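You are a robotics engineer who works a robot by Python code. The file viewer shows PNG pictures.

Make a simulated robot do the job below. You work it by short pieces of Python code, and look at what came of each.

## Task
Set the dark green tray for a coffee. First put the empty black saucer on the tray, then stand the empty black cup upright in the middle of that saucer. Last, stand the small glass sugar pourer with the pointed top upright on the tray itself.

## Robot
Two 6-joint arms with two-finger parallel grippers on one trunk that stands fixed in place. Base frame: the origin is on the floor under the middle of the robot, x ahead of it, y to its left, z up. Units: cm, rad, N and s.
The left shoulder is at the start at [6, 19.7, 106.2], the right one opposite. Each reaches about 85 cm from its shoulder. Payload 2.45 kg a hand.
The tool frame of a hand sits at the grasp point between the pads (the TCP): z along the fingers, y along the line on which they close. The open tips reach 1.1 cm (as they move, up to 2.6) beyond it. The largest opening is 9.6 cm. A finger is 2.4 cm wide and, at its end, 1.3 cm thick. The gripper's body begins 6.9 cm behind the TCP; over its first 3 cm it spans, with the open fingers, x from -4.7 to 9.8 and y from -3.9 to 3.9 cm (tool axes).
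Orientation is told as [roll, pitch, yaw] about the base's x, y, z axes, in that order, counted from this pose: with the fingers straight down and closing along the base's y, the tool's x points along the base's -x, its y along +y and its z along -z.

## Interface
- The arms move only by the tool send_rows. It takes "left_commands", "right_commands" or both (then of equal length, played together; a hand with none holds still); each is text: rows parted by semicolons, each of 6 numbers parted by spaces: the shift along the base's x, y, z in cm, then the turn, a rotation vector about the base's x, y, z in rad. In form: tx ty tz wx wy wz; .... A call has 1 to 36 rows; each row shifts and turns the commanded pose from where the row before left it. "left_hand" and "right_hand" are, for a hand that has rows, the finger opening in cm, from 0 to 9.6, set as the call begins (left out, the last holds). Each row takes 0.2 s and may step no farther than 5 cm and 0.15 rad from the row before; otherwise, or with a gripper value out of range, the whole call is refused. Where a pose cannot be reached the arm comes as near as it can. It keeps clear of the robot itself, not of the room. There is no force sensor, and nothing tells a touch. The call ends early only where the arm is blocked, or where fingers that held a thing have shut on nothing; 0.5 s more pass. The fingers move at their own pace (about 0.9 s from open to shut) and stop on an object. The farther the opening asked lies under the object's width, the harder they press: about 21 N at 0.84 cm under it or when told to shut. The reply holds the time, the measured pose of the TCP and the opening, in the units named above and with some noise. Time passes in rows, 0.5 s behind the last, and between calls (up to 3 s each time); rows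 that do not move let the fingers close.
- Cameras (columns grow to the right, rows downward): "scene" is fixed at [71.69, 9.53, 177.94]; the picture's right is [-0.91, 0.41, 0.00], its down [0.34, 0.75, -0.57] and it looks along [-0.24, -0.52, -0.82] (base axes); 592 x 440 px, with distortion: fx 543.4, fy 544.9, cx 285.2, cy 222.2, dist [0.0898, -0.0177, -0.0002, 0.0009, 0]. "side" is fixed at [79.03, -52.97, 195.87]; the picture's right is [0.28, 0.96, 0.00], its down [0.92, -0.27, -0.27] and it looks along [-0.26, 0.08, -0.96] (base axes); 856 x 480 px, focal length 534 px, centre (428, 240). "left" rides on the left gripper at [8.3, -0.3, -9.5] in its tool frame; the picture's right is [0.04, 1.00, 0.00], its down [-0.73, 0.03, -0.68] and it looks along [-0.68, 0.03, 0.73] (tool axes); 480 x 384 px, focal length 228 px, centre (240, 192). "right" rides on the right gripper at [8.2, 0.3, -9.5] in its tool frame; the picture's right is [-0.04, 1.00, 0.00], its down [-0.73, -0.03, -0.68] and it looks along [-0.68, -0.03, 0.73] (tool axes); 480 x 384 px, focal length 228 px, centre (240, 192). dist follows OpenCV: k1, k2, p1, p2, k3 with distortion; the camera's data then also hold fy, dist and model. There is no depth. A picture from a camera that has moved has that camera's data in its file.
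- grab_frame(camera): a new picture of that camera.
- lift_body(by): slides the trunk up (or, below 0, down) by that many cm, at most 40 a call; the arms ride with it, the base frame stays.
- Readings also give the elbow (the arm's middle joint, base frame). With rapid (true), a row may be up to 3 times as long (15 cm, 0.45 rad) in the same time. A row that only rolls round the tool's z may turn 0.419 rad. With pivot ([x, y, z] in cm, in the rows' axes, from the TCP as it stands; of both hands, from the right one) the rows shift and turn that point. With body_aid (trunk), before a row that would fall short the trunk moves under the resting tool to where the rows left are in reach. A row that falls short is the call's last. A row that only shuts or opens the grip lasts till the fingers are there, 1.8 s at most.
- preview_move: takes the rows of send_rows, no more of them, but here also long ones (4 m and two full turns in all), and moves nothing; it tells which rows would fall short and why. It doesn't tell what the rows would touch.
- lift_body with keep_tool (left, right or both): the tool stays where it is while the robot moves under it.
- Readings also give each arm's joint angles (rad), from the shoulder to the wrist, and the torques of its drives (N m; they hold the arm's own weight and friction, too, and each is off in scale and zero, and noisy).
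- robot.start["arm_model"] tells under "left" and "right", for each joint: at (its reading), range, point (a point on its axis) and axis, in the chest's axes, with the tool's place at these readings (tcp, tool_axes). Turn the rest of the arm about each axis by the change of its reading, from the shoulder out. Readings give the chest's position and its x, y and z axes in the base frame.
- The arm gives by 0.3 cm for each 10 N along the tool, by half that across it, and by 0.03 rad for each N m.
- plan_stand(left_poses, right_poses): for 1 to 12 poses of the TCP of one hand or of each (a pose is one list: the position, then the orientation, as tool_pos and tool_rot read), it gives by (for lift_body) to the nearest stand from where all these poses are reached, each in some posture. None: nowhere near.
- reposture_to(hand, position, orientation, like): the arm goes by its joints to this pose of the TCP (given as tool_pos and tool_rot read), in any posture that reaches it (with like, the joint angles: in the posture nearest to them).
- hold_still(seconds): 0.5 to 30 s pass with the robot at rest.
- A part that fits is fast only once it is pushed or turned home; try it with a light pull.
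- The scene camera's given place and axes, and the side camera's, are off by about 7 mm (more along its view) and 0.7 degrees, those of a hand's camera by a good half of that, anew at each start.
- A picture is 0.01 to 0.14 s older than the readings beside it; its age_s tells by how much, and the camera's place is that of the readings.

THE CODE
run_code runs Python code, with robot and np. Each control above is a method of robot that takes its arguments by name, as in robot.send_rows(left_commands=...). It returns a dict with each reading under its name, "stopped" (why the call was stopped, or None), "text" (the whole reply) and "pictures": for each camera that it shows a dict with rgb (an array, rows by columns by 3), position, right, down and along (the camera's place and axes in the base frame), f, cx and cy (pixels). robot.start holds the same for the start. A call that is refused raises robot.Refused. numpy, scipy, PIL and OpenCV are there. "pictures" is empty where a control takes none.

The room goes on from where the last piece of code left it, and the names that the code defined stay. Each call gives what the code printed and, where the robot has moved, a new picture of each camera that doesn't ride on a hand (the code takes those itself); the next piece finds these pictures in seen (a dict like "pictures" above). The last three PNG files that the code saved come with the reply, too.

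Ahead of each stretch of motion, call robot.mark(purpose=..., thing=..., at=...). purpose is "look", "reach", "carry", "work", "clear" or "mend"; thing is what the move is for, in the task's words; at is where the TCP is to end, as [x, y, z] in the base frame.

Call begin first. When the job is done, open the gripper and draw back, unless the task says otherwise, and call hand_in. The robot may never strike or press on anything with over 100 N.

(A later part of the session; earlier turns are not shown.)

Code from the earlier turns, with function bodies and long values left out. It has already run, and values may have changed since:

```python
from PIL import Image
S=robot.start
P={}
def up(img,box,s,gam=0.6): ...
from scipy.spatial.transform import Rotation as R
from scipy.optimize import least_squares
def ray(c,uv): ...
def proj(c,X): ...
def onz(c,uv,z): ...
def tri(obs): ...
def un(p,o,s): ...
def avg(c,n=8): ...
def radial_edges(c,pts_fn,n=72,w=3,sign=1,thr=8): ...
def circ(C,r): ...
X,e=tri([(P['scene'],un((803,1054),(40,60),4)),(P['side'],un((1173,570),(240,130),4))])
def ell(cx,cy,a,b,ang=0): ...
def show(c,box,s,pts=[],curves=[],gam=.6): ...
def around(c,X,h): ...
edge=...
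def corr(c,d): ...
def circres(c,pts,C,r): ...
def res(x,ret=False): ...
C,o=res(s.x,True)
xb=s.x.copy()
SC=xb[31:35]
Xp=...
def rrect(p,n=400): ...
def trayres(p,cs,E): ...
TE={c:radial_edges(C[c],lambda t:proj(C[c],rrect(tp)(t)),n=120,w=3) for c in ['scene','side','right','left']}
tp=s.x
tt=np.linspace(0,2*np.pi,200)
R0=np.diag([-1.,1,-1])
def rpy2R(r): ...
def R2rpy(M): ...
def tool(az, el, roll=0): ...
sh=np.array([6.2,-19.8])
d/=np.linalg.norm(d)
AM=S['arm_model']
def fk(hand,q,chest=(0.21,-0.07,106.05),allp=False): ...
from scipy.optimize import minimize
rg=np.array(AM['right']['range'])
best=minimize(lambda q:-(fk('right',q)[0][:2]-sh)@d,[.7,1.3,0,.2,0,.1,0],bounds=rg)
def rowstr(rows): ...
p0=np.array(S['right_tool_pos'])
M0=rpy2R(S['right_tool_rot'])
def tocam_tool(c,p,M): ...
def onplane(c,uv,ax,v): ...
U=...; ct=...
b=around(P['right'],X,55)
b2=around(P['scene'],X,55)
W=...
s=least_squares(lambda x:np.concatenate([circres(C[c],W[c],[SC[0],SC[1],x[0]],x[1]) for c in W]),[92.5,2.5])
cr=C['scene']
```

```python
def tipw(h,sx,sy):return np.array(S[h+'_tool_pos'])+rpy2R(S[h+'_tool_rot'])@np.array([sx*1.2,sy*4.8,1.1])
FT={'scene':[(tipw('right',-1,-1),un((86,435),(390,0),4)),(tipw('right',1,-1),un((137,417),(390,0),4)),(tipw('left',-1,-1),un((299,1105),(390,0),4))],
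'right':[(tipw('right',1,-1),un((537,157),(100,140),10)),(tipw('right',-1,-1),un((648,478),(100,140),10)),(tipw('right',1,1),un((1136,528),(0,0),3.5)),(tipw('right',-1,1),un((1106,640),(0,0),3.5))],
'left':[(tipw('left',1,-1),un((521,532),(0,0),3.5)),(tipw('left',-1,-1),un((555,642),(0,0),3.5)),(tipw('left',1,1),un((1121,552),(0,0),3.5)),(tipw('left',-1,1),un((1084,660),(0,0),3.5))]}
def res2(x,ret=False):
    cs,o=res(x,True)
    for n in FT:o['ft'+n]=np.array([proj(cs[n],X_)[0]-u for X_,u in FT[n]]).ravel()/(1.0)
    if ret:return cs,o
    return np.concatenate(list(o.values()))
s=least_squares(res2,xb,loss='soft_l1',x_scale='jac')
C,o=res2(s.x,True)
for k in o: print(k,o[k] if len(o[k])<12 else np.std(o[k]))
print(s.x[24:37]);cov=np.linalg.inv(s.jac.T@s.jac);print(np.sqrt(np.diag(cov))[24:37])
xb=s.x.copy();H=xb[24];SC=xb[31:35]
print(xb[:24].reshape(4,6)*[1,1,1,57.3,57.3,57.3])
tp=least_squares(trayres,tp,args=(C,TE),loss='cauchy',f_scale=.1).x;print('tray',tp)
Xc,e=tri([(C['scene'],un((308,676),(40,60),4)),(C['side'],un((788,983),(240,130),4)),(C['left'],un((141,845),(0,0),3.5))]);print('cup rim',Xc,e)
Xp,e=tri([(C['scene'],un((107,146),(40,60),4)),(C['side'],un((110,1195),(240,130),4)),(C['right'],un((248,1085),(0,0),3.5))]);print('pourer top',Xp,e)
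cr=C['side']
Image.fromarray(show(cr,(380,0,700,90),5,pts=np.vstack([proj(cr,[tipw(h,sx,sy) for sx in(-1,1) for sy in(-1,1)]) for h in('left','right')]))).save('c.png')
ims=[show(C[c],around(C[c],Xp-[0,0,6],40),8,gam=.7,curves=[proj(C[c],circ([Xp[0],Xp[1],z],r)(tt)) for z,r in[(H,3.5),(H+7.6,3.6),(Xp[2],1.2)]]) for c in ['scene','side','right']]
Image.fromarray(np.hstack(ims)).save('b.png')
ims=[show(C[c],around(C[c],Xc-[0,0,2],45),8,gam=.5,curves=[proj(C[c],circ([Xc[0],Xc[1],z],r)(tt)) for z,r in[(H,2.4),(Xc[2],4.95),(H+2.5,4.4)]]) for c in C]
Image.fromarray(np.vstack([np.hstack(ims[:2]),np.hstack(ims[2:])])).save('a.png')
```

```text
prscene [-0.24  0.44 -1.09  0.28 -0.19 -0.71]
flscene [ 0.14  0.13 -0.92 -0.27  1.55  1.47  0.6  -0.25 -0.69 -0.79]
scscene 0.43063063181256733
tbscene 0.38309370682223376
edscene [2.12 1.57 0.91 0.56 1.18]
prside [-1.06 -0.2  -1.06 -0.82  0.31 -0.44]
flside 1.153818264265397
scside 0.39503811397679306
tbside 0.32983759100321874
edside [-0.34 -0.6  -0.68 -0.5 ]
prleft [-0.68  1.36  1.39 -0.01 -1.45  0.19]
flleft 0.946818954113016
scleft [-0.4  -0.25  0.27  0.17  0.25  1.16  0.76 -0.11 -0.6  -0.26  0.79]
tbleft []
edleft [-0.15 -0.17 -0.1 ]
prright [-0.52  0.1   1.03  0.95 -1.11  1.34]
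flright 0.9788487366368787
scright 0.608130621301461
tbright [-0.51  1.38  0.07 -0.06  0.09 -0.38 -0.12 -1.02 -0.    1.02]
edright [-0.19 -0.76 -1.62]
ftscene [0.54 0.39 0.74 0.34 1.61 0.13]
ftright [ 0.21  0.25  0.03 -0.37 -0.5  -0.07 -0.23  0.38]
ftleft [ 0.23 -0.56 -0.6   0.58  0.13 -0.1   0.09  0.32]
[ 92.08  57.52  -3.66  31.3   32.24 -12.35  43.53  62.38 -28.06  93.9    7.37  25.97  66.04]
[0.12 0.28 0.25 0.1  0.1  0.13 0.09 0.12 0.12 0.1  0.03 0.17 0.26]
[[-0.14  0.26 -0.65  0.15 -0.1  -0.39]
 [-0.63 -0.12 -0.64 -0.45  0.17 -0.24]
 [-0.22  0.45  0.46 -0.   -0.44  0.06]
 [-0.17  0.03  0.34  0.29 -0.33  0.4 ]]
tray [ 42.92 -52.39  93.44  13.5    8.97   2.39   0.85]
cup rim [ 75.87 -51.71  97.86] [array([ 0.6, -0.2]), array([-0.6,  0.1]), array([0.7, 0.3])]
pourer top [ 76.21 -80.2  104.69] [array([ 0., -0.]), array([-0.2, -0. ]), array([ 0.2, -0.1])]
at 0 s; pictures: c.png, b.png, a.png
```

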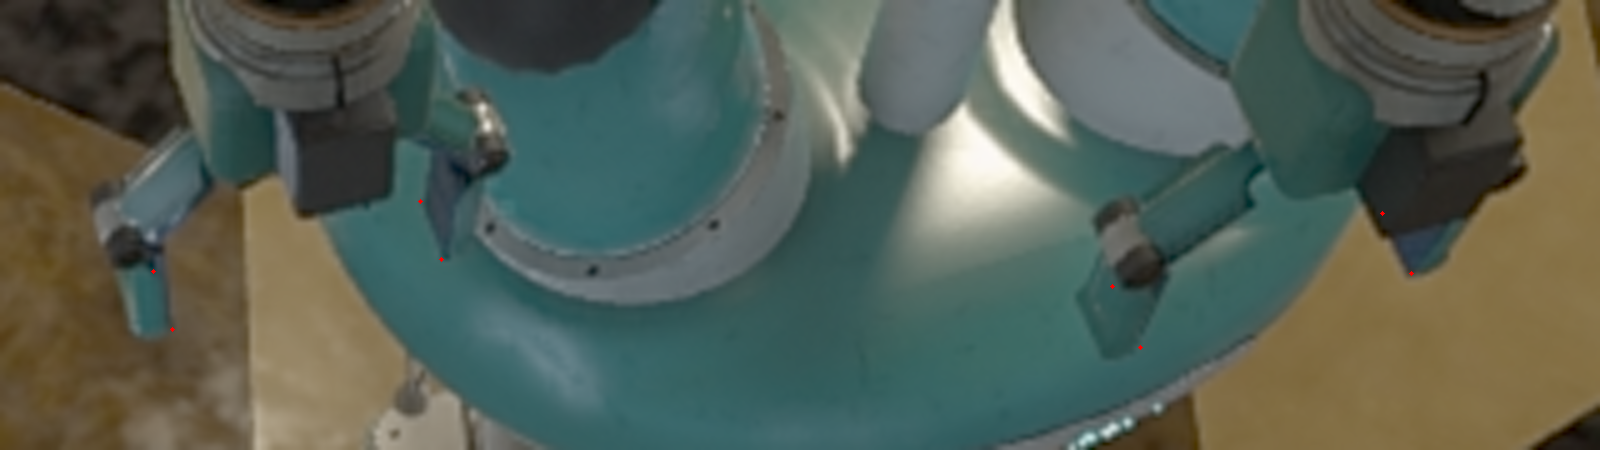

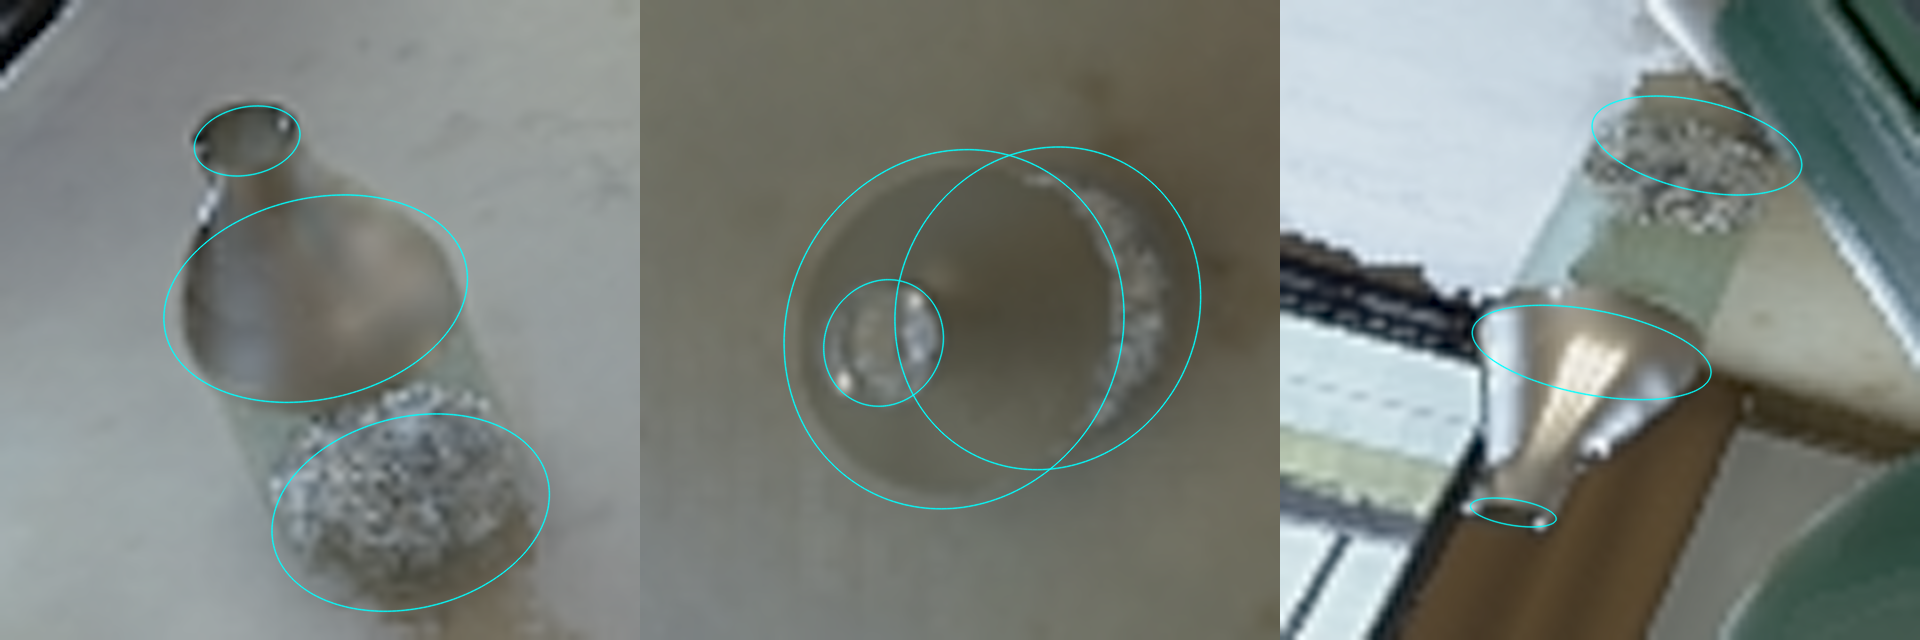

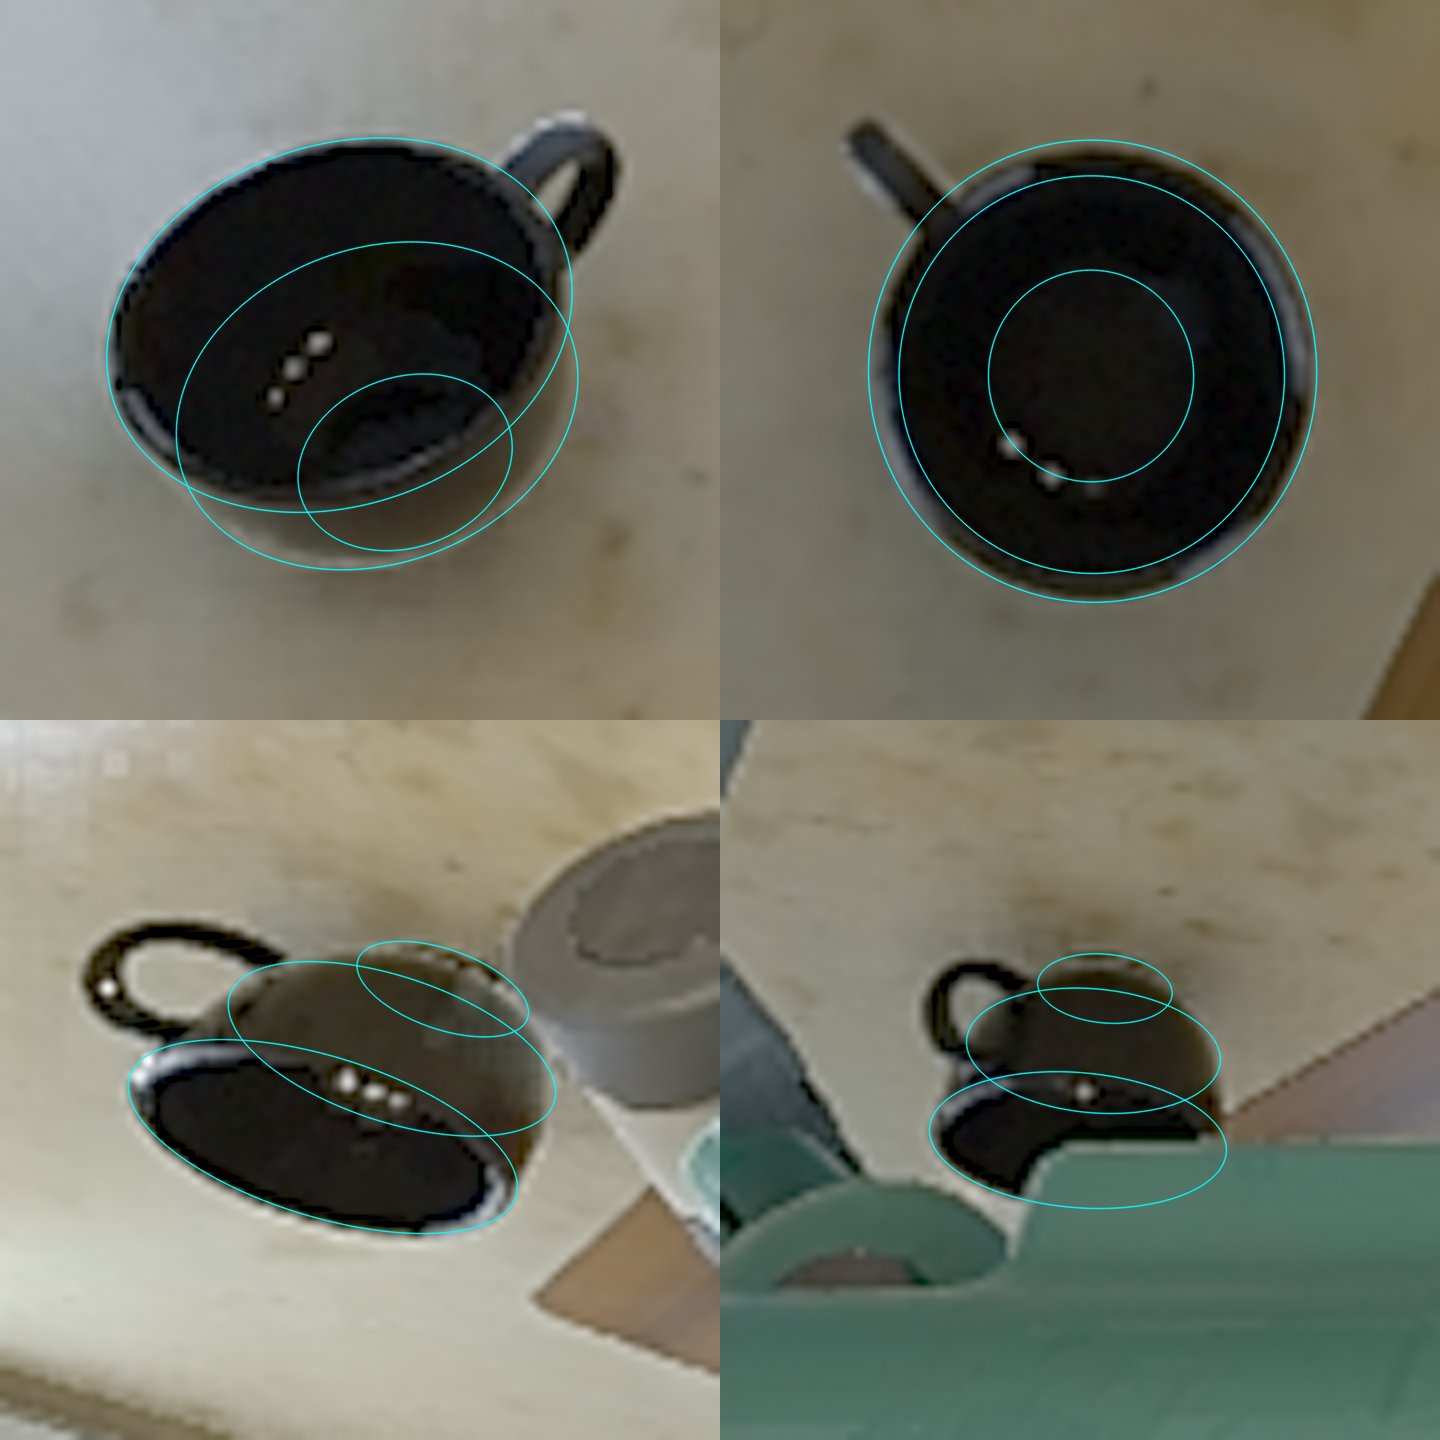

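```python
CH=np.array([0.21,-0.07,106.05])
def ik(p,M,q0,hand='right',chest=None,free=False):
    chest=CH if chest is None else chest
    rg=np.array(AM[hand]['range']);I=[0,1,3,4,5,6]
    def full(x):q=np.zeros(7);q[I]=x;return q
    def f(x):
        a,B=fk(hand,full(x),chest);return np.r_[a-p,20*R.from_matrix(B@M.T).as_rotvec()]
    lo,hi=rg[I,0].copy(),rg[I,1].copy()
    if free: lo[[3,5]]=-9;hi[[3,5]]=9
    s=least_squares(f,np.clip(np.array(q0)[I],lo+1e-3,hi-1e-3),bounds=(lo,hi))
    return full(s.x),np.linalg.norm(s.fun)
def hd(a):a=np.radians(a);return np.array([np.cos(a),np.sin(a),0])
EZ=np.array([0,0,1.])
for az in(-10,-25):
  Mg=tool(az,32,-90);pg=SC[:3]-hd(az)*7.37-1.1*Mg[:,2]
  for q0 in([0,.3,0,2.2,0,-.7,1.5],[0,.3,0,2.2,2.8,.7,-1.5],[0,.3,0,2.2,-2.8,.7,-1.5],[0,.3,0,2.2,0,-.7,-1.5]):
    q,e=ik(pg,Mg,q0,free=True);print('grasp',az,q,round(e,2),fk('right',q,CH,True)[2][[3,5]].ravel())
def paddle(Pc,naz,s=11.3,gam=30,pitch=7,zr=1.1,clear=.5):
    n=hd(naz);t=hd(naz-90)
    cen=np.r_[Pc[:2],H+7.37+clear]-3.25*n-(s-7.37)*t
    M=tool(naz-90-gam,0,-180);p=cen-7.37*t-zr*M[:,2]
    Q=R.from_rotvec(n*np.radians(pitch)).as_matrix()
    return cen+Q@(p-cen),Q@M
for pitch in(0,7,15):
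 for q0 in([.7,1.1,0,.6,0,-.4,-3],[.7,1.1,0,.6,3,.4,0]):
  Pc=Xp.copy()-1.5*hd(72);q=q0;print('pitch',pitch)
  for naz,step in[(72,1.5),(72,3),(80,3),(90,3),(100,3),(110,3),(120,0)]:
    p,M=paddle(Pc,naz,pitch=pitch);q,e=ik(p,M,q,free=True);print(naz,Pc[:2],round(np.linalg.norm(Pc[:2]-sh),1),p,q,round(e,2));Pc=Pc+hd(naz+4)*step
for az in(0,-10,-20,-80):
  Mp=tool(az,36,-90);pp=np.array([40.1,-55.6,94.8])-hd(az)*7.37-1.1*Mp[:,2]
  for q0 in([0,.3,0,2.2,0,-.7,-1.5],[0,.3,0,2.2,2.8,.7,1.5]):
    q,e=ik(pp,Mp,q0,free=True);print('place',az,q,round(e,2),fk('right',q,CH,True)[2][[3,5]].ravel())
```

```text
grasp -10 [ 0.11  0.49  0.    2.39  0.3  -0.85  4.24] 0.0 [ 24.93 -31.34 131.66  35.7  -23.36 106.24]
grasp -10 [0.11 0.49 0.   2.39 3.44 0.85 1.1 ] 0.0 [ 24.93 -31.35 131.66  35.7  -23.36 106.23]
grasp -10 [ 0.11  0.49  0.    2.39 -2.84  0.85  1.1 ] 0.0 [ 24.93 -31.35 131.66  35.7  -23.36 106.23]
grasp -10 [ 0.11  0.49  0.    2.39  0.3  -0.85 -2.04] 0.0 [ 24.93 -31.34 131.66  35.7  -23.36 106.24]
grasp -25 [-0.09  0.59  0.    2.31  0.77 -1.01  4.19] 0.0 [ 27.68 -26.74 131.16  37.82 -16.62 106.24]
grasp -25 [-0.09  0.59  0.    2.31  0.77 -1.01 -2.09] 0.0 [ 27.68 -26.74 131.16  37.82 -16.62 106.24]
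grasp -25 [-0.09  0.59  0.    2.31 -2.37  1.01  1.05] 0.0 [ 27.68 -26.73 131.16  37.82 -16.62 106.23]
grasp -25 [-0.09  0.59  0.    2.31  0.77 -1.01 -2.09] 0.0 [ 27.68 -26.74 131.16  37.82 -16.62 106.24]
pitch 0
72 [ 75.74 -81.63] 93.1 [ 63.25 -80.41  99.95] [ 0.8   1.15  0.    0.59  0.01 -0.42 -3.39] 0.0
72 [ 76.11 -80.17] 92.4 [ 63.62 -78.95  99.95] [ 0.78  1.1   0.    0.71  0.05 -0.49 -3.43] 0.0
80 [ 76.83 -77.26] 91.1 [ 64.3  -77.79  99.95] [ 0.81  1.08  0.    0.74 -0.3  -0.49 -3.12] 0.0
90 [ 77.14 -74.28] 89.4 [ 64.89 -76.98  99.95] [ 0.85  1.11  0.    0.65 -0.79 -0.51 -2.66] 0.0
100 [ 76.94 -71.29] 87.5 [ 65.34 -76.07  99.95] [ 0.9   1.23  0.    0.35 -1.33 -0.58 -2.11] 0.0
110 [ 76.21 -68.37] 85.2 [ 65.62 -75.1   99.95] [ 0.92  1.28  0.    0.23 -1.54 -0.72 -1.9 ] 1.31
120 [ 74.99 -65.63] 82.7 [ 65.73 -74.1   99.95] [ 0.94  1.27  0.    0.23 -1.6  -0.85 -1.85] 2.87
pitch 0
72 [ 75.74 -81.63] 93.1 [ 63.25 -80.41  99.95] [ 0.8   1.15  0.    0.59  3.15  0.42 -0.25] 0.0
72 [ 76.11 -80.17] 92.4 [ 63.62 -78.95  99.95] [ 0.78  1.1   0.    0.71  3.19  0.5  -0.29] 0.0
80 [ 76.83 -77.26] 91.1 [ 64.3  -77.79  99.95] [0.81 1.08 0.   0.74 2.84 0.49 0.02] 0.0
90 [ 77.14 -74.28] 89.4 [ 64.89 -76.98  99.95] [0.86 1.11 0.   0.65 2.35 0.51 0.48] 0.0
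100 [ 76.94 -71.29] 87.5 [ 65.34 -76.07  99.95] [0.9  1.23 0.   0.35 1.81 0.58 1.03] 0.0
110 [ 76.21 -68.37] 85.2 [ 65.62 -75.1   99.95] [0.92 1.28 0.   0.23 1.6  0.72 1.24] 1.31
120 [ 74.99 -65.63] 82.7 [ 65.73 -74.1   99.95] [0.94 1.27 0.   0.23 1.54 0.85 1.29] 2.87
pitch 7
72 [ 75.74 -81.63] 93.1 [ 63.31 -80.43 100.96] [ 0.79  1.09  0.    0.6   0.18 -0.28 -3.61] 0.0
72 [ 76.11 -80.17] 92.4 [ 63.68 -78.97 100.96] [ 0.77  1.04  0.    0.72  0.2  -0.35 -3.64] 0.0
80 [ 76.83 -77.26] 91.1 [ 64.36 -77.8  100.96] [ 0.79  1.02  0.    0.75 -0.29 -0.34 -3.18] 0.0
90 [ 77.14 -74.28] 89.4 [ 64.95 -76.98 100.96] [ 0.84  1.05  0.    0.67 -0.97 -0.38 -2.55] 0.0
100 [ 76.94 -71.29] 87.5 [ 65.4  -76.06 100.96] [ 0.88  1.15  0.    0.42 -1.54 -0.51 -1.99] 0.0
110 [ 76.21 -68.37] 85.2 [ 65.68 -75.08 100.96] [ 0.91  1.23  0.    0.23 -1.75 -0.68 -1.77] 1.17
120 [ 74.99 -65.63] 82.7 [ 65.78 -74.07 100.96] [ 0.93  1.23  0.    0.23 -1.77 -0.82 -1.77] 2.71
pitch 7
72 [ 75.74 -81.63] 93.1 [ 63.31 -80.43 100.96] [ 0.79  1.09  0.    0.6   3.32  0.28 -0.47] 0.0
72 [ 76.11 -80.17] 92.4 [ 63.68 -78.97 100.96] [ 0.77  1.04  0.    0.72  3.34  0.35 -0.49] 0.0
80 [ 76.83 -77.26] 91.1 [ 64.36 -77.8  100.96] [ 0.8   1.02  0.    0.75  2.85  0.34 -0.04] 0.0
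90 [ 77.14 -74.28] 89.4 [ 64.95 -76.98 100.96] [0.84 1.05 0.   0.67 2.17 0.38 0.59] 0.0
100 [ 76.94 -71.29] 87.5 [ 65.4  -76.06 100.96] [0.88 1.15 0.   0.41 1.6  0.51 1.16] 0.0
110 [ 76.21 -68.37] 85.2 [ 65.68 -75.08 100.96] [0.91 1.23 0.   0.23 1.39 0.69 1.37] 1.17
120 [ 74.99 -65.63] 82.7 [ 65.78 -74.07 100.96] [0.93 1.23 0.   0.23 1.37 0.82 1.37] 2.72
pitch 15
72 [ 75.74 -81.63] 93.1 [ 63.52 -80.5  102.1 ] [ 0.77  1.09  0.    0.47  1.26 -0.11 -4.77] 0.0
72 [ 76.11 -80.17] 92.4 [ 63.89 -79.04 102.1 ] [ 0.74  1.02  0.    0.63  0.81 -0.18 -4.31] 0.0
80 [ 76.83 -77.26] 91.1 [ 64.57 -77.84 102.1 ] [ 0.77  0.99  0.    0.68 -0.26 -0.12 -3.28] 0.0
90 [ 77.14 -74.28] 89.4 [ 65.18 -76.98 102.1 ] [ 0.82  1.02  0.    0.6  -1.53 -0.24 -2.05] 0.0
100 [ 76.94 -71.29] 87.5 [ 65.62 -76.02 102.1 ] [ 0.86  1.18  0.    0.23 -2.07 -0.5  -1.51] 0.02
110 [ 76.21 -68.37] 85.2 [ 65.89 -75.01 102.1 ] [ 0.88  1.18  0.    0.23 -2.   -0.66 -1.61] 1.28
120 [ 74.99 -65.63] 82.7 [ 65.97 -73.96 102.1 ] [ 0.9   1.18  0.    0.23 -1.97 -0.8  -1.68] 2.72
pitch 15
72 [ 75.74 -81.63] 93.1 [ 63.52 -80.5  102.1 ] [ 0.77  1.09  0.    0.47  4.4   0.11 -1.62] 0.0
72 [ 76.11 -80.17] 92.4 [ 63.89 -79.04 102.1 ] [ 0.74  1.02  0.    0.63  3.95  0.18 -1.17] 0.0
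80 [ 76.83 -77.26] 91.1 [ 64.57 -77.84 102.1 ] [ 0.77  0.99  0.    0.68  2.88  0.12 -0.14] 0.0
90 [ 77.14 -74.28] 89.4 [ 65.18 -76.98 102.1 ] [0.82 1.02 0.   0.6  1.61 0.24 1.09] 0.0
100 [ 76.94 -71.29] 87.5 [ 65.62 -76.02 102.1 ] [0.86 1.18 0.   0.23 1.07 0.5  1.63] 0.02
110 [ 76.21 -68.37] 85.2 [ 65.89 -75.01 102.1 ] [0.88 1.18 0.   0.23 1.14 0.66 1.53] 1.29
120 [ 74.99 -65.63] 82.7 [ 65.97 -73.96 102.1 ] [0.9  1.18 0.   0.23 1.17 0.8  1.46] 2.72
place 0 [ 1.34  0.22  0.    2.12 -1.74 -0.85 -0.99] 0.0 [  8.67 -40.68 132.48  13.92 -55.6  108.48]
place 0 [1.34 0.22 0.   2.12 1.4  0.85 2.15] 0.0 [  8.66 -40.68 132.48  13.92 -55.61 108.48]
place -10 [ 1.29  0.16  0.    2.29 -1.44 -0.75 -1.15] 0.0 [  8.56 -38.84 133.85  14.32 -51.06 108.48]
place -10 [1.29 0.16 0.   2.29 1.71 0.75 1.99] 0.0 [  8.56 -38.84 133.85  14.31 -51.06 108.48]
place -20 [ 1.21  0.11  0.    2.43 -1.04 -0.69 -1.36] 0.0 [  8.71 -37.34 134.82  15.5  -46.65 108.48]
place -20 [1.21 0.11 0.   2.43 2.1  0.69 1.78] 0.0 [  8.71 -37.34 134.81  15.49 -46.65 108.48]
place -80 [ 0.29  0.37  0.    2.34  1.29 -1.13 -2.07] 0.0 [ 20.92 -34.14 132.85  35.55 -29.82 108.48]
place -80 [0.29 0.37 0.   2.34 4.44 1.13 1.07] 0.0 [ 20.93 -34.13 132.85  35.55 -29.81 108.48]
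at 0 s; pictures: none, as the robot has not moved
```

```python
def paddle2(Pc,naz,s,gam,zr,lean,pitch=0,clear=.5):
    p,M=paddle(Pc,naz,s,gam,pitch,zr,clear)
    c=np.r_[Pc[:2],H+2]-3.25*hd(naz)
    Q=R.from_rotvec(hd(naz-90)*np.radians(lean)).as_matrix()  # + : top away from pourer
    return c+Q@(p-c),Q@M
for gam,zr in[(22,.4),(27,.8),(32,1.1),(38,1.4)]:
  for s_ in(11,11.5,12,12.5):
    out=[]
    for lean in(0,5):
      ok=[]
      for naz in range(66,96,2):
        p,M=paddle2(Xp-1.0*hd(naz),naz,s_,gam,zr,lean);q,e=ik(p,M,[.8,1.1,0,.6,-.3,-.4,-3],free=True)
        if e<.02 and q[6]>-2.94 and q[3]>.36 and q[5]<0: ok.append(naz)
      out.append(ok)
    print(gam,s_,out)
```

```text
22 11 [[], [70]]
22 11.5 [[72], [72]]
22 12 [[74], [72, 74]]
22 12.5 [[74, 76], [72, 74]]
27 11 [[], []]
27 11.5 [[76], []]
27 12 [[78], [76]]
27 12.5 [[78], [76, 78]]
32 11 [[], []]
32 11.5 [[], []]
32 12 [[80], []]
32 12.5 [[82], [80]]
38 11 [[], []]
38 11.5 [[], []]
38 12 [[], []]
38 12.5 [[], []]
at 0 s; pictures: none, as the robot has not moved
```

```python
GA=-10;GE=31
Mg=tool(GA,GE,-90);rimp=SC[:3]-hd(GA)*7.37
pre=rimp-hd(GA)*5.0+EZ*5.2
qpre,e=ik(pre,Mg,[0.1,.4,0,2.4,.3,-.85,-2]);print(pre,qpre,e)
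qs=np.array(S['right_joint angles'])
KP=np.array([[0,6.1,1.1],[0,-6.1,1.1],[0,7,-3.5],[0,-7,-3.5],[10,0,-9],[-4.7,0,-7]])
for a in np.linspace(0,1,11):
    p,M,pts=fk('right',qs+(qpre-qs)*a,CH,True);K=p+KP@M.T
    print(p,'low',K[:,2].min().round(1),'ymax',K[:,1].max().round(1),'wrist',pts[5])
```

```text
[ 50.19 -25.91  99.1 ] [ 0.05  0.29  0.    2.53  0.39 -0.82 -2.09] 4.2991671781142177e-10
[ 25.2  -36.03 117.26] low 116.2 ymax -29.0 wrist [ 25.16 -36.05 139.42]
[ 30.6  -33.84 114.48] low 113.2 ymax -27.2 wrist [ 27.69 -35.14 136.41]
[ 35.4  -31.34 112.04] low 111.0 ymax -25.4 wrist [ 29.8  -34.02 133.31]
[ 39.58 -28.86 109.91] low 108.5 ymax -23.6 wrist [ 31.47 -32.75 130.16]
[ 43.13 -26.65 108.04] low 106.1 ymax -21.9 wrist [ 32.69 -31.36 127.01]
[ 46.04 -24.95 106.33] low 103.6 ymax -20.6 wrist [ 33.48 -29.88 123.91]
[ 48.29 -23.87 104.71] low 101.2 ymax -20.0 wrist [ 33.84 -28.37 120.9 ]
[ 49.86 -23.48 103.13] low 98.9 ymax -20.2 wrist [ 33.79 -26.85 118.01]
[ 50.71 -23.75 101.61] low 96.6 ymax -20.0 wrist [ 33.36 -25.36 115.3 ]
[ 50.82 -24.61 100.22] low 94.7 ymax -19.9 wrist [ 32.58 -23.94 112.79]
[ 50.19 -25.91  99.1 ] low 93.3 ymax -20.2 wrist [ 31.49 -22.62 110.52]
at 0 s; pictures: none, as the robot has not moved
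```

```python
L=lambda a:[float(v) for v in a]
HC=tocam_tool(C['right'],p0,M0)
def upd(r):
    global last,pos,Mt,qn,CH
    last=r;pos=np.array(r['right_tool_pos']);Mt=rpy2R(r['right_tool_rot']);qn=np.array(r['right_joint angles']);CH=np.array(r['chest position'])
    print('stopped',r['stopped'],'pos',pos,'rot',r['right_tool_rot'],'gap',r['right_finger_gap'],'\n q',qn,'tau',r['right_joint torques'],'chest',CH)
def cam(n,k=4):
    c=avg(n,k)
    if n in('scene','side'): o=dict(C[n]);o['rgb']=c['rgb'];return o
    # carry the fitted mount correction along with the hand
    A0=np.stack([P[n][k] for k in('right','down','along')],1);A=np.stack([c[k] for k in('right','down','along')],1);Q=A@A0.T
    o=dict(c);o['position']=c['position']+Q@(C[n]['position']-P[n]['position'])
    for k in('right','down','along'):o[k]=Q@C[n][k]
    return o
robot.mark(purpose='reach',thing='empty black saucer',at=L(rimp-1.2*Mg[:,2]))
r=robot.reposture_to(hand='right',position=L(pre),orientation=L(R2rpy(Mg)),like=L(qpre));upd(r);print(r['text'])
cp,cM=pre.copy(),Mg.copy()
h1=cam('right')
Image.fromarray(np.rot90(show(h1,(0,0,480,384),3,curves=[proj(h1,circ(SC[:3],SC[3])(tt))]),-1)).save('a.png')
```

```text
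stopped None pos [ 50.28 -25.93  99.11] rot [-1.027, -0.004, 1.401] gap 9.6 
 q [ 0.05  0.29  0.    2.52  0.38 -0.81 -2.09] tau [-3.79, -9.61, -0.02, -3.88, -0.41, -0.97, -0.03] chest [  0.22  -0.07 106.05]
clock: 4.2
left_tool_pos: [36.6, -6.25, 119.58]
left_tool_rot: [0.0, 0.0, 0.001]
left_finger_gap: 9.62
left_joint angles: [-0.876, 0.499, 0.0, 1.306, -0.222, 1.607, 0.901]
left_joint torques: [-3.21, -11.59, -0.03, -5.96, 0.02, -0.02, 0.0]
left_elbow: [18.19, 15.57, 137.47]
right_tool_pos: [50.28, -25.93, 99.11]
right_tool_rot: [-1.027, -0.004, 1.401]
right_finger_gap: 9.6
right_joint angles: [0.049, 0.288, 0.0, 2.525, 0.384, -0.81, -2.087]
right_joint torques: [-3.79, -9.61, -0.02, -3.88, -0.41, -0.97, -0.03]
right_elbow: [18.89, -31.08, 135.12]
trunk travel left (down, up): [-53.7, 5.3]
chest position: [0.22, -0.07, 106.05]
chest axes: [[1.0, 0.0, -0.0005], [0.0, 1.0, 0.0], [0.0005, 0.0, 1.0]]
at 4 s; pictures: scene, side, a.png
```

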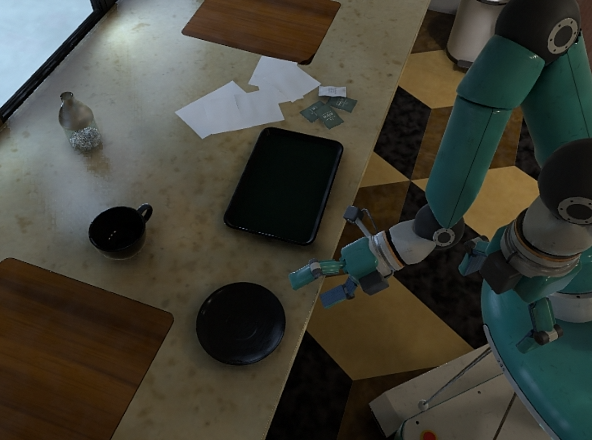

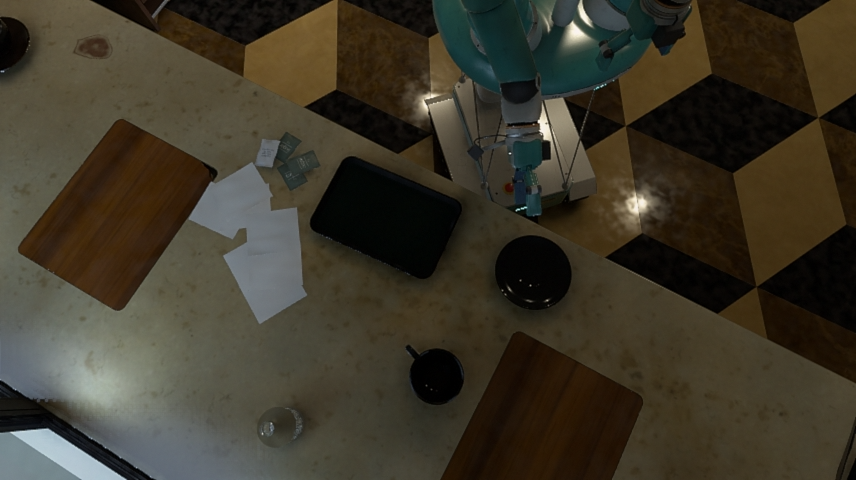

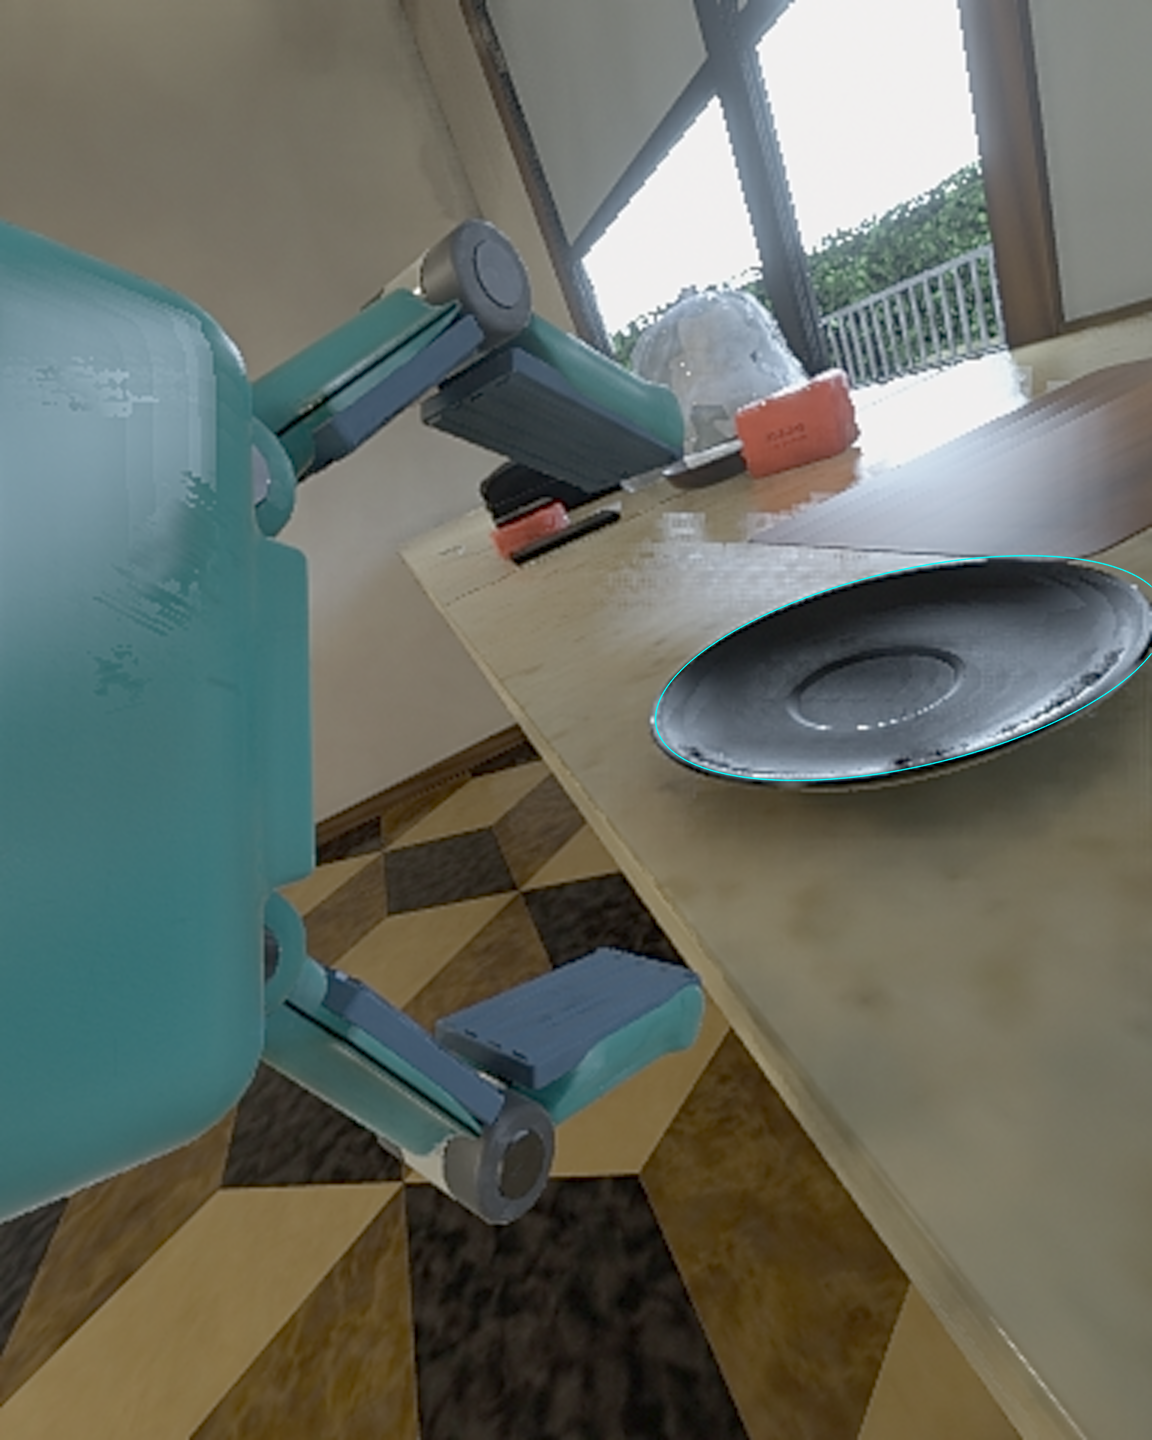

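```python
from scipy.spatial.transform import Slerp, RotationSpline
from scipy.interpolate import PchipInterpolator
def rows_from(poses):
    rows=[];p,M=cp,cM
    for a,B in poses:
        rows.append(np.r_[a-p,R.from_matrix(B@M.T).as_rotvec()]);p,M=a,B
    return np.array(rows)
def path(wps,n,ts=None):
    Ps=np.array([cp]+[w[0] for w in wps]);Ms=[cM]+[w[1] for w in wps]
    if ts is None:
        dl=[max(np.linalg.norm(Ps[i+1]-Ps[i]),30*R.from_matrix(Ms[i+1]@Ms[i].T).magnitude(),1e-3) for i in range(len(wps))]
        ts=np.r_[0,np.cumsum(dl)]
    ts=np.array(ts,float)/ts[-1]
    u=np.arange(1,n+1)/n;u=.35*u+.65*(3*u*u-2*u**3)
    f=PchipInterpolator(ts,Ps)
    g=PchipInterpolator(ts,[R.from_matrix(M@cM.T).as_rotvec() for M in Ms])
    return [(f(a),R.from_rotvec(g(a)).as_matrix()@cM) for a in u]
def run(poses,hand=None,**kw):
    global cp,cM
    a=dict(right_commands=rowstr(rows_from(poses)),**kw)
    if hand is not None:a['right_hand']=hand
    r=robot.send_rows(**a);cp,cM=poses[-1][0].copy(),poses[-1][1].copy();upd(r)
    print(' err',pos-cp,np.degrees(R.from_matrix(Mt@cM.T).as_rotvec()));return r
def prev(poses):
    r=robot.preview_move(right_commands=rowstr(rows_from(poses)));print(r['text'])
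def tip_pose(u,h,M,g=2.2,zt=2.55):
    t=rimp+hd(GA)*u;t[2]=H+h
    return t-M@np.array([0,g/2,zt])
w=tip_pose(-0.6,1.6,Mg)
ps=path([(cp+(w-cp)*[.5,.5,.35],Mg),(w,Mg)],9,ts=[0,.55,1]);print(w);prev(ps)
run(ps,hand=2.2)
h2=cam('right',8)
def fing(g,zt,sy,th=1.3):
    return np.array([[1.2,sy*g/2,zt-4.2],[1.2,sy*g/2,zt],[-1.2,sy*g/2,zt],[1.2,sy*g/2,zt],[1.2,sy*(g/2+th),zt],[1.2,sy*(g/2+th),zt-4.2]])
g=last['right_finger_gap']
Image.fromarray(np.rot90(show(h2,(120,0,360,260),6,curves=[proj(h2,circ(SC[:3],SC[3])(tt))]+[proj(HC,fing(g,2.55,sy)) for sy in(1,-1)]),-1)).save('a.png')
```

```text
[ 52.93 -26.4   95.93]
every row is in reach
stopped None pos [ 52.94 -26.48  95.74] rot [-1.033, -0.002, 1.397] gap 2.2 
 q [ 0.1   0.43  0.    2.44  0.3  -0.87 -2.04] tau [-3.85, -11.01, -0.15, -3.13, -0.54, -1.13, 0.04] chest [  0.23  -0.08 106.05]
 err [ 0.01 -0.08 -0.19] [ 0.08 -0.2   0.04]
at 6 s; pictures: scene, side, a.png
```

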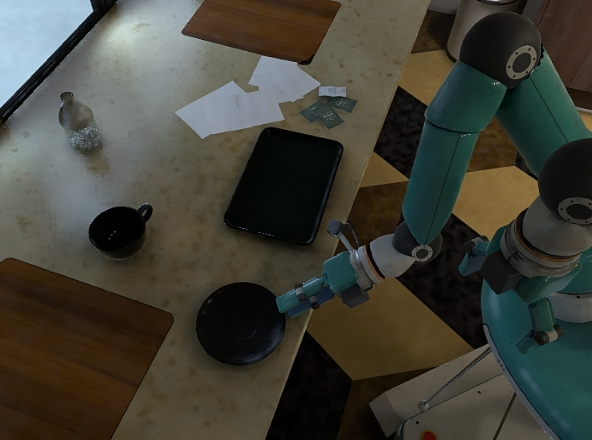

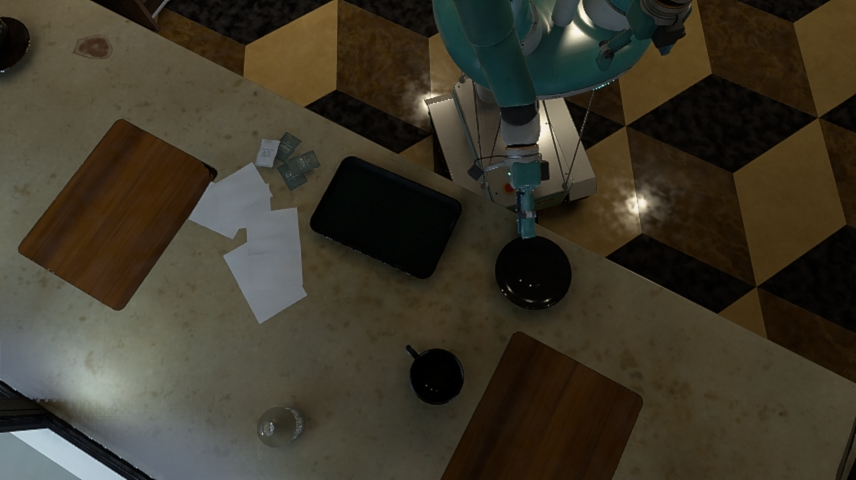

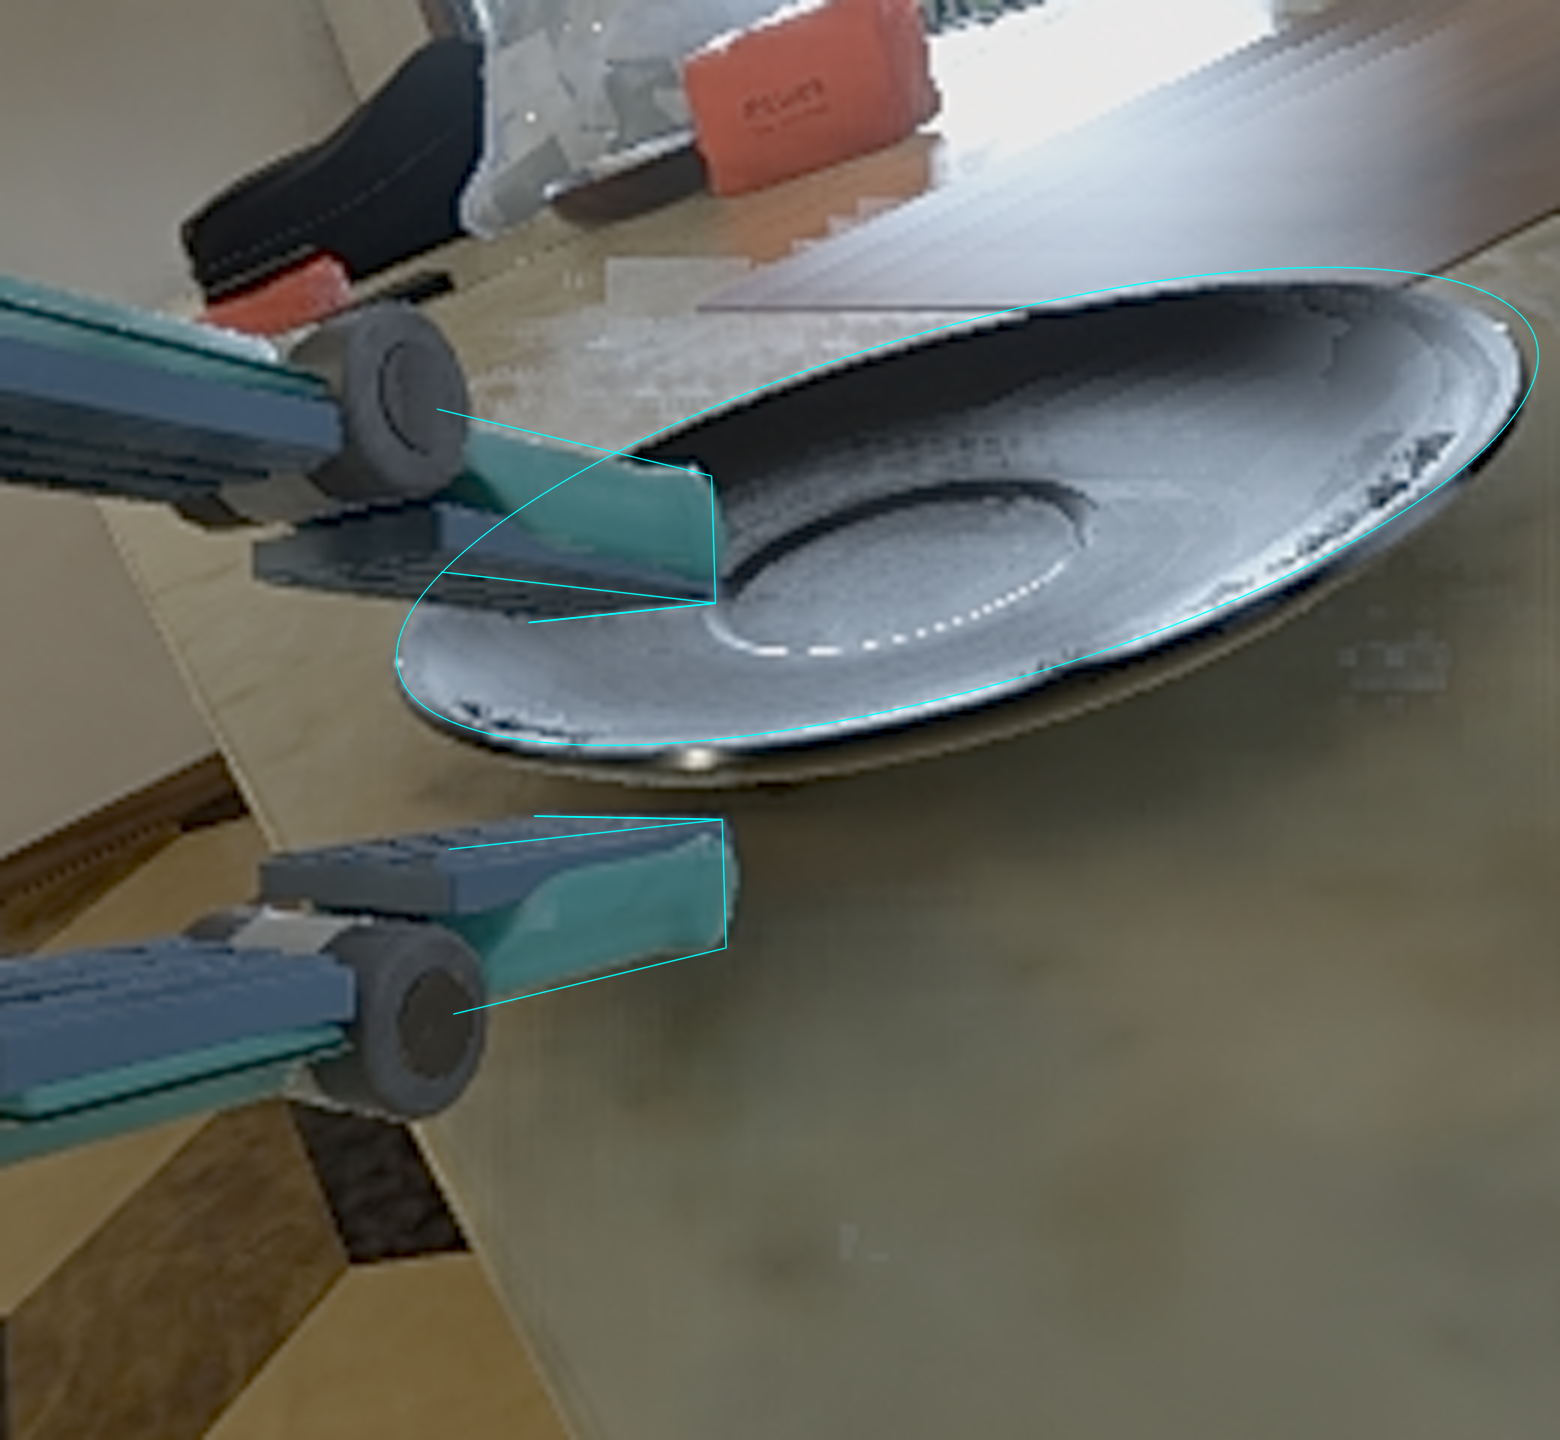

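```python
def unrot(p,box,s):
    # picture was turned 90 deg clockwise
    Hh=(box[3]-box[1])*s
    return un((p[1],Hh-1-p[0]),box[:2],s)
b2=(120,0,360,260)
far=np.array([unrot(p,b2,6) for p in [(640,450),(750,402),(850,364),(950,331),(1050,306),(1150,289),(1250,281),(1350,282),(1440,295),(1495,322),(1523,370),(1510,425),(398,665),(408,702),(445,733)]])
near=np.array([unrot(p,b2,6) for p in [(520,766),(600,782),(700,788),(800,783),(900,769),(1000,746),(1100,713),(1200,670),(1300,613),(1400,545),(1470,483)]])
well=np.array([unrot(p,b2,6) for p in [(770,651),(825,651),(900,640),(960,622),(1020,594),(1060,568),(1090,520),(1060,493),(1000,487),(900,502),(800,538),(740,575),(708,615),(725,640)]])
b1=(0,0,480,384)
far1=np.array([unrot(p,b1,3) for p in [(652,722),(668,680),(720,640),(800,603),(900,574),(1000,560),(1080,563),(1135,588),(665,752)]])
well1=np.array([unrot(p,b1,3) for p in [(825,728),(870,725),(915,711),(948,692),(960,670),(935,653),(890,651),(840,662),(800,686),(790,706)]])
def tord(c,uv,cen,Rr):
    dd=ray(c,uv);t=np.linspace(5,40,3501);X_=c['position']+dd[:,None]*t[None,:,None]
    return np.hypot(np.hypot(X_[...,0]-cen[0],X_[...,1]-cen[1])-Rr,X_[...,2]-cen[2]).min(1)
def f(x):
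    cen=x[:3]
    return np.r_[tord(h2,far,cen,7.37-.18)-.18,tord(h1,far1,cen,7.37-.18)-.18,circres(h2,well,[x[0],x[1],x[3]],x[4])*.08,circres(h1,well1,[x[0],x[1],x[3]],x[4])*.1]
s=least_squares(f,[62.25,-28.1,93.6,92.6,2.6]);print(s.x,s.fun);SC2=s.x.copy()
import matplotlib;matplotlib.use('Agg')
```

```text
[ 62.5  -27.87  93.62  92.46   2.68] [-0.09 -0.09 -0.06  0.01  0.03  0.03  0.   -0.    0.04  0.06  0.07  0.05 -0.03 -0.03 -0.05  0.07  0.14  0.02 -0.06 -0.06  0.01  0.08 -0.    0.01
 -0.01 -0.02 -0.05 -0.06 -0.06 -0.07 -0.09 -0.01  0.03  0.05  0.07  0.07 -0.01 -0.02  0.01  0.08  0.14  0.13  0.08  0.03 -0.02 -0.07 -0.07 -0.08]
Traceback (most recent call last):
  File "code16", line 20, in <module>
    import matplotlib;matplotlib.use('Agg')
    ^^^^^^^^^^^^^^^^^
ModuleNotFoundError: No module named 'matplotlib'
at 6 s; pictures: none, as the robot has not moved
```

```python
t=np.linspace(5,40,3501);rr=np.array([7.3,7.1,6.9,6.6,6.3,6,5.7,5.4,5])
print(rr)
for dd in ray(h2,near):
    X_=h2['position']+dd*t[:,None];r_=np.hypot(X_[:,0]-SC2[0],X_[:,1]-SC2[1]);k=r_.argmin()
    print(np.interp(rr,r_[:k][::-1],X_[:k,2][::-1]-H,left=np.nan))
e2=[unrot(p,b2,6) for p in [(110,520),(262,812),(425,1130),(573,1428)]]
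e1=[unrot(p,b1,3) for p in [(470,655),(660,895),(840,1125),(1083,1432)]]
for z in(H-.3,H-.15,H,H+.15):
    print(round(z,2),[np.round((onz(c,e,z)@[1,-1,0])/2**.5,2) for c,e in[(h2,e2),(h1,e1),(C['side'],edge['side']),(C['scene'],edge['scene'])]])
for i in range(4):
    r=robot.grab_frame(camera='right');print({k:v for k,v in r.items() if k.startswith('right')},r['pictures']['right']['position'])
```

```text
[7.3 7.1 6.9 6.6 6.3 6.  5.7 5.4 5. ]
[1.33 1.16 0.96 0.63 0.15  nan  nan  nan  nan]
[ 1.23  1.09  0.94  0.72  0.48  0.21 -0.09 -0.47   nan]
[ 1.13  1.01  0.89  0.7   0.5   0.31  0.1  -0.11 -0.4 ]
[ 1.07  0.95  0.84  0.66  0.49  0.31  0.13 -0.05 -0.29]
[ 1.03  0.92  0.8   0.63  0.46  0.29  0.12 -0.05 -0.27]
[ 1.02  0.9   0.79  0.62  0.45  0.28  0.11 -0.06 -0.29]
[ 1.04  0.93  0.81  0.63  0.46  0.28  0.1  -0.09 -0.33]
[ 1.1   0.97  0.85  0.66  0.46  0.26  0.06 -0.16 -0.46]
[ 1.2   1.06  0.92  0.7   0.46  0.21 -0.08 -0.42 -1.26]
[1.27 1.1  0.91 0.57 0.11  nan  nan  nan  nan]
[1.28 1.   0.5   nan  nan  nan  nan  nan  nan]
91.78 [array([54.03, 54.05, 54.04, 54.  ]), array([53.35, 53.9 , 53.98, 54.05]), array([53.67, 53.74, 53.8 , 53.77]), array([53.37, 53.42, 53.54, 53.63, 53.62])]
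91.93 [array([54.03, 54.05, 54.04, 54.  ]), array([53.32, 53.87, 53.95, 54.02]), array([53.73, 53.8 , 53.85, 53.83]), array([53.35, 53.4 , 53.53, 53.61, 53.6 ])]
92.08 [array([54.03, 54.05, 54.03, 54.  ]), array([53.3 , 53.84, 53.92, 53.99]), array([53.78, 53.86, 53.91, 53.89]), array([53.33, 53.38, 53.51, 53.59, 53.59])]
92.23 [array([54.02, 54.05, 54.03, 54.  ]), array([53.28, 53.81, 53.89, 53.96]), array([53.84, 53.92, 53.97, 53.94]), array([53.32, 53.36, 53.49, 53.57, 53.57])]
{} [ 43.33 -33.13 100.24]
{} [ 43.33 -33.13 100.24]
{} [ 43.33 -33.13 100.24]
{} [ 43.33 -33.13 100.24]
at 6 s; pictures: none, as the robot has not moved
```

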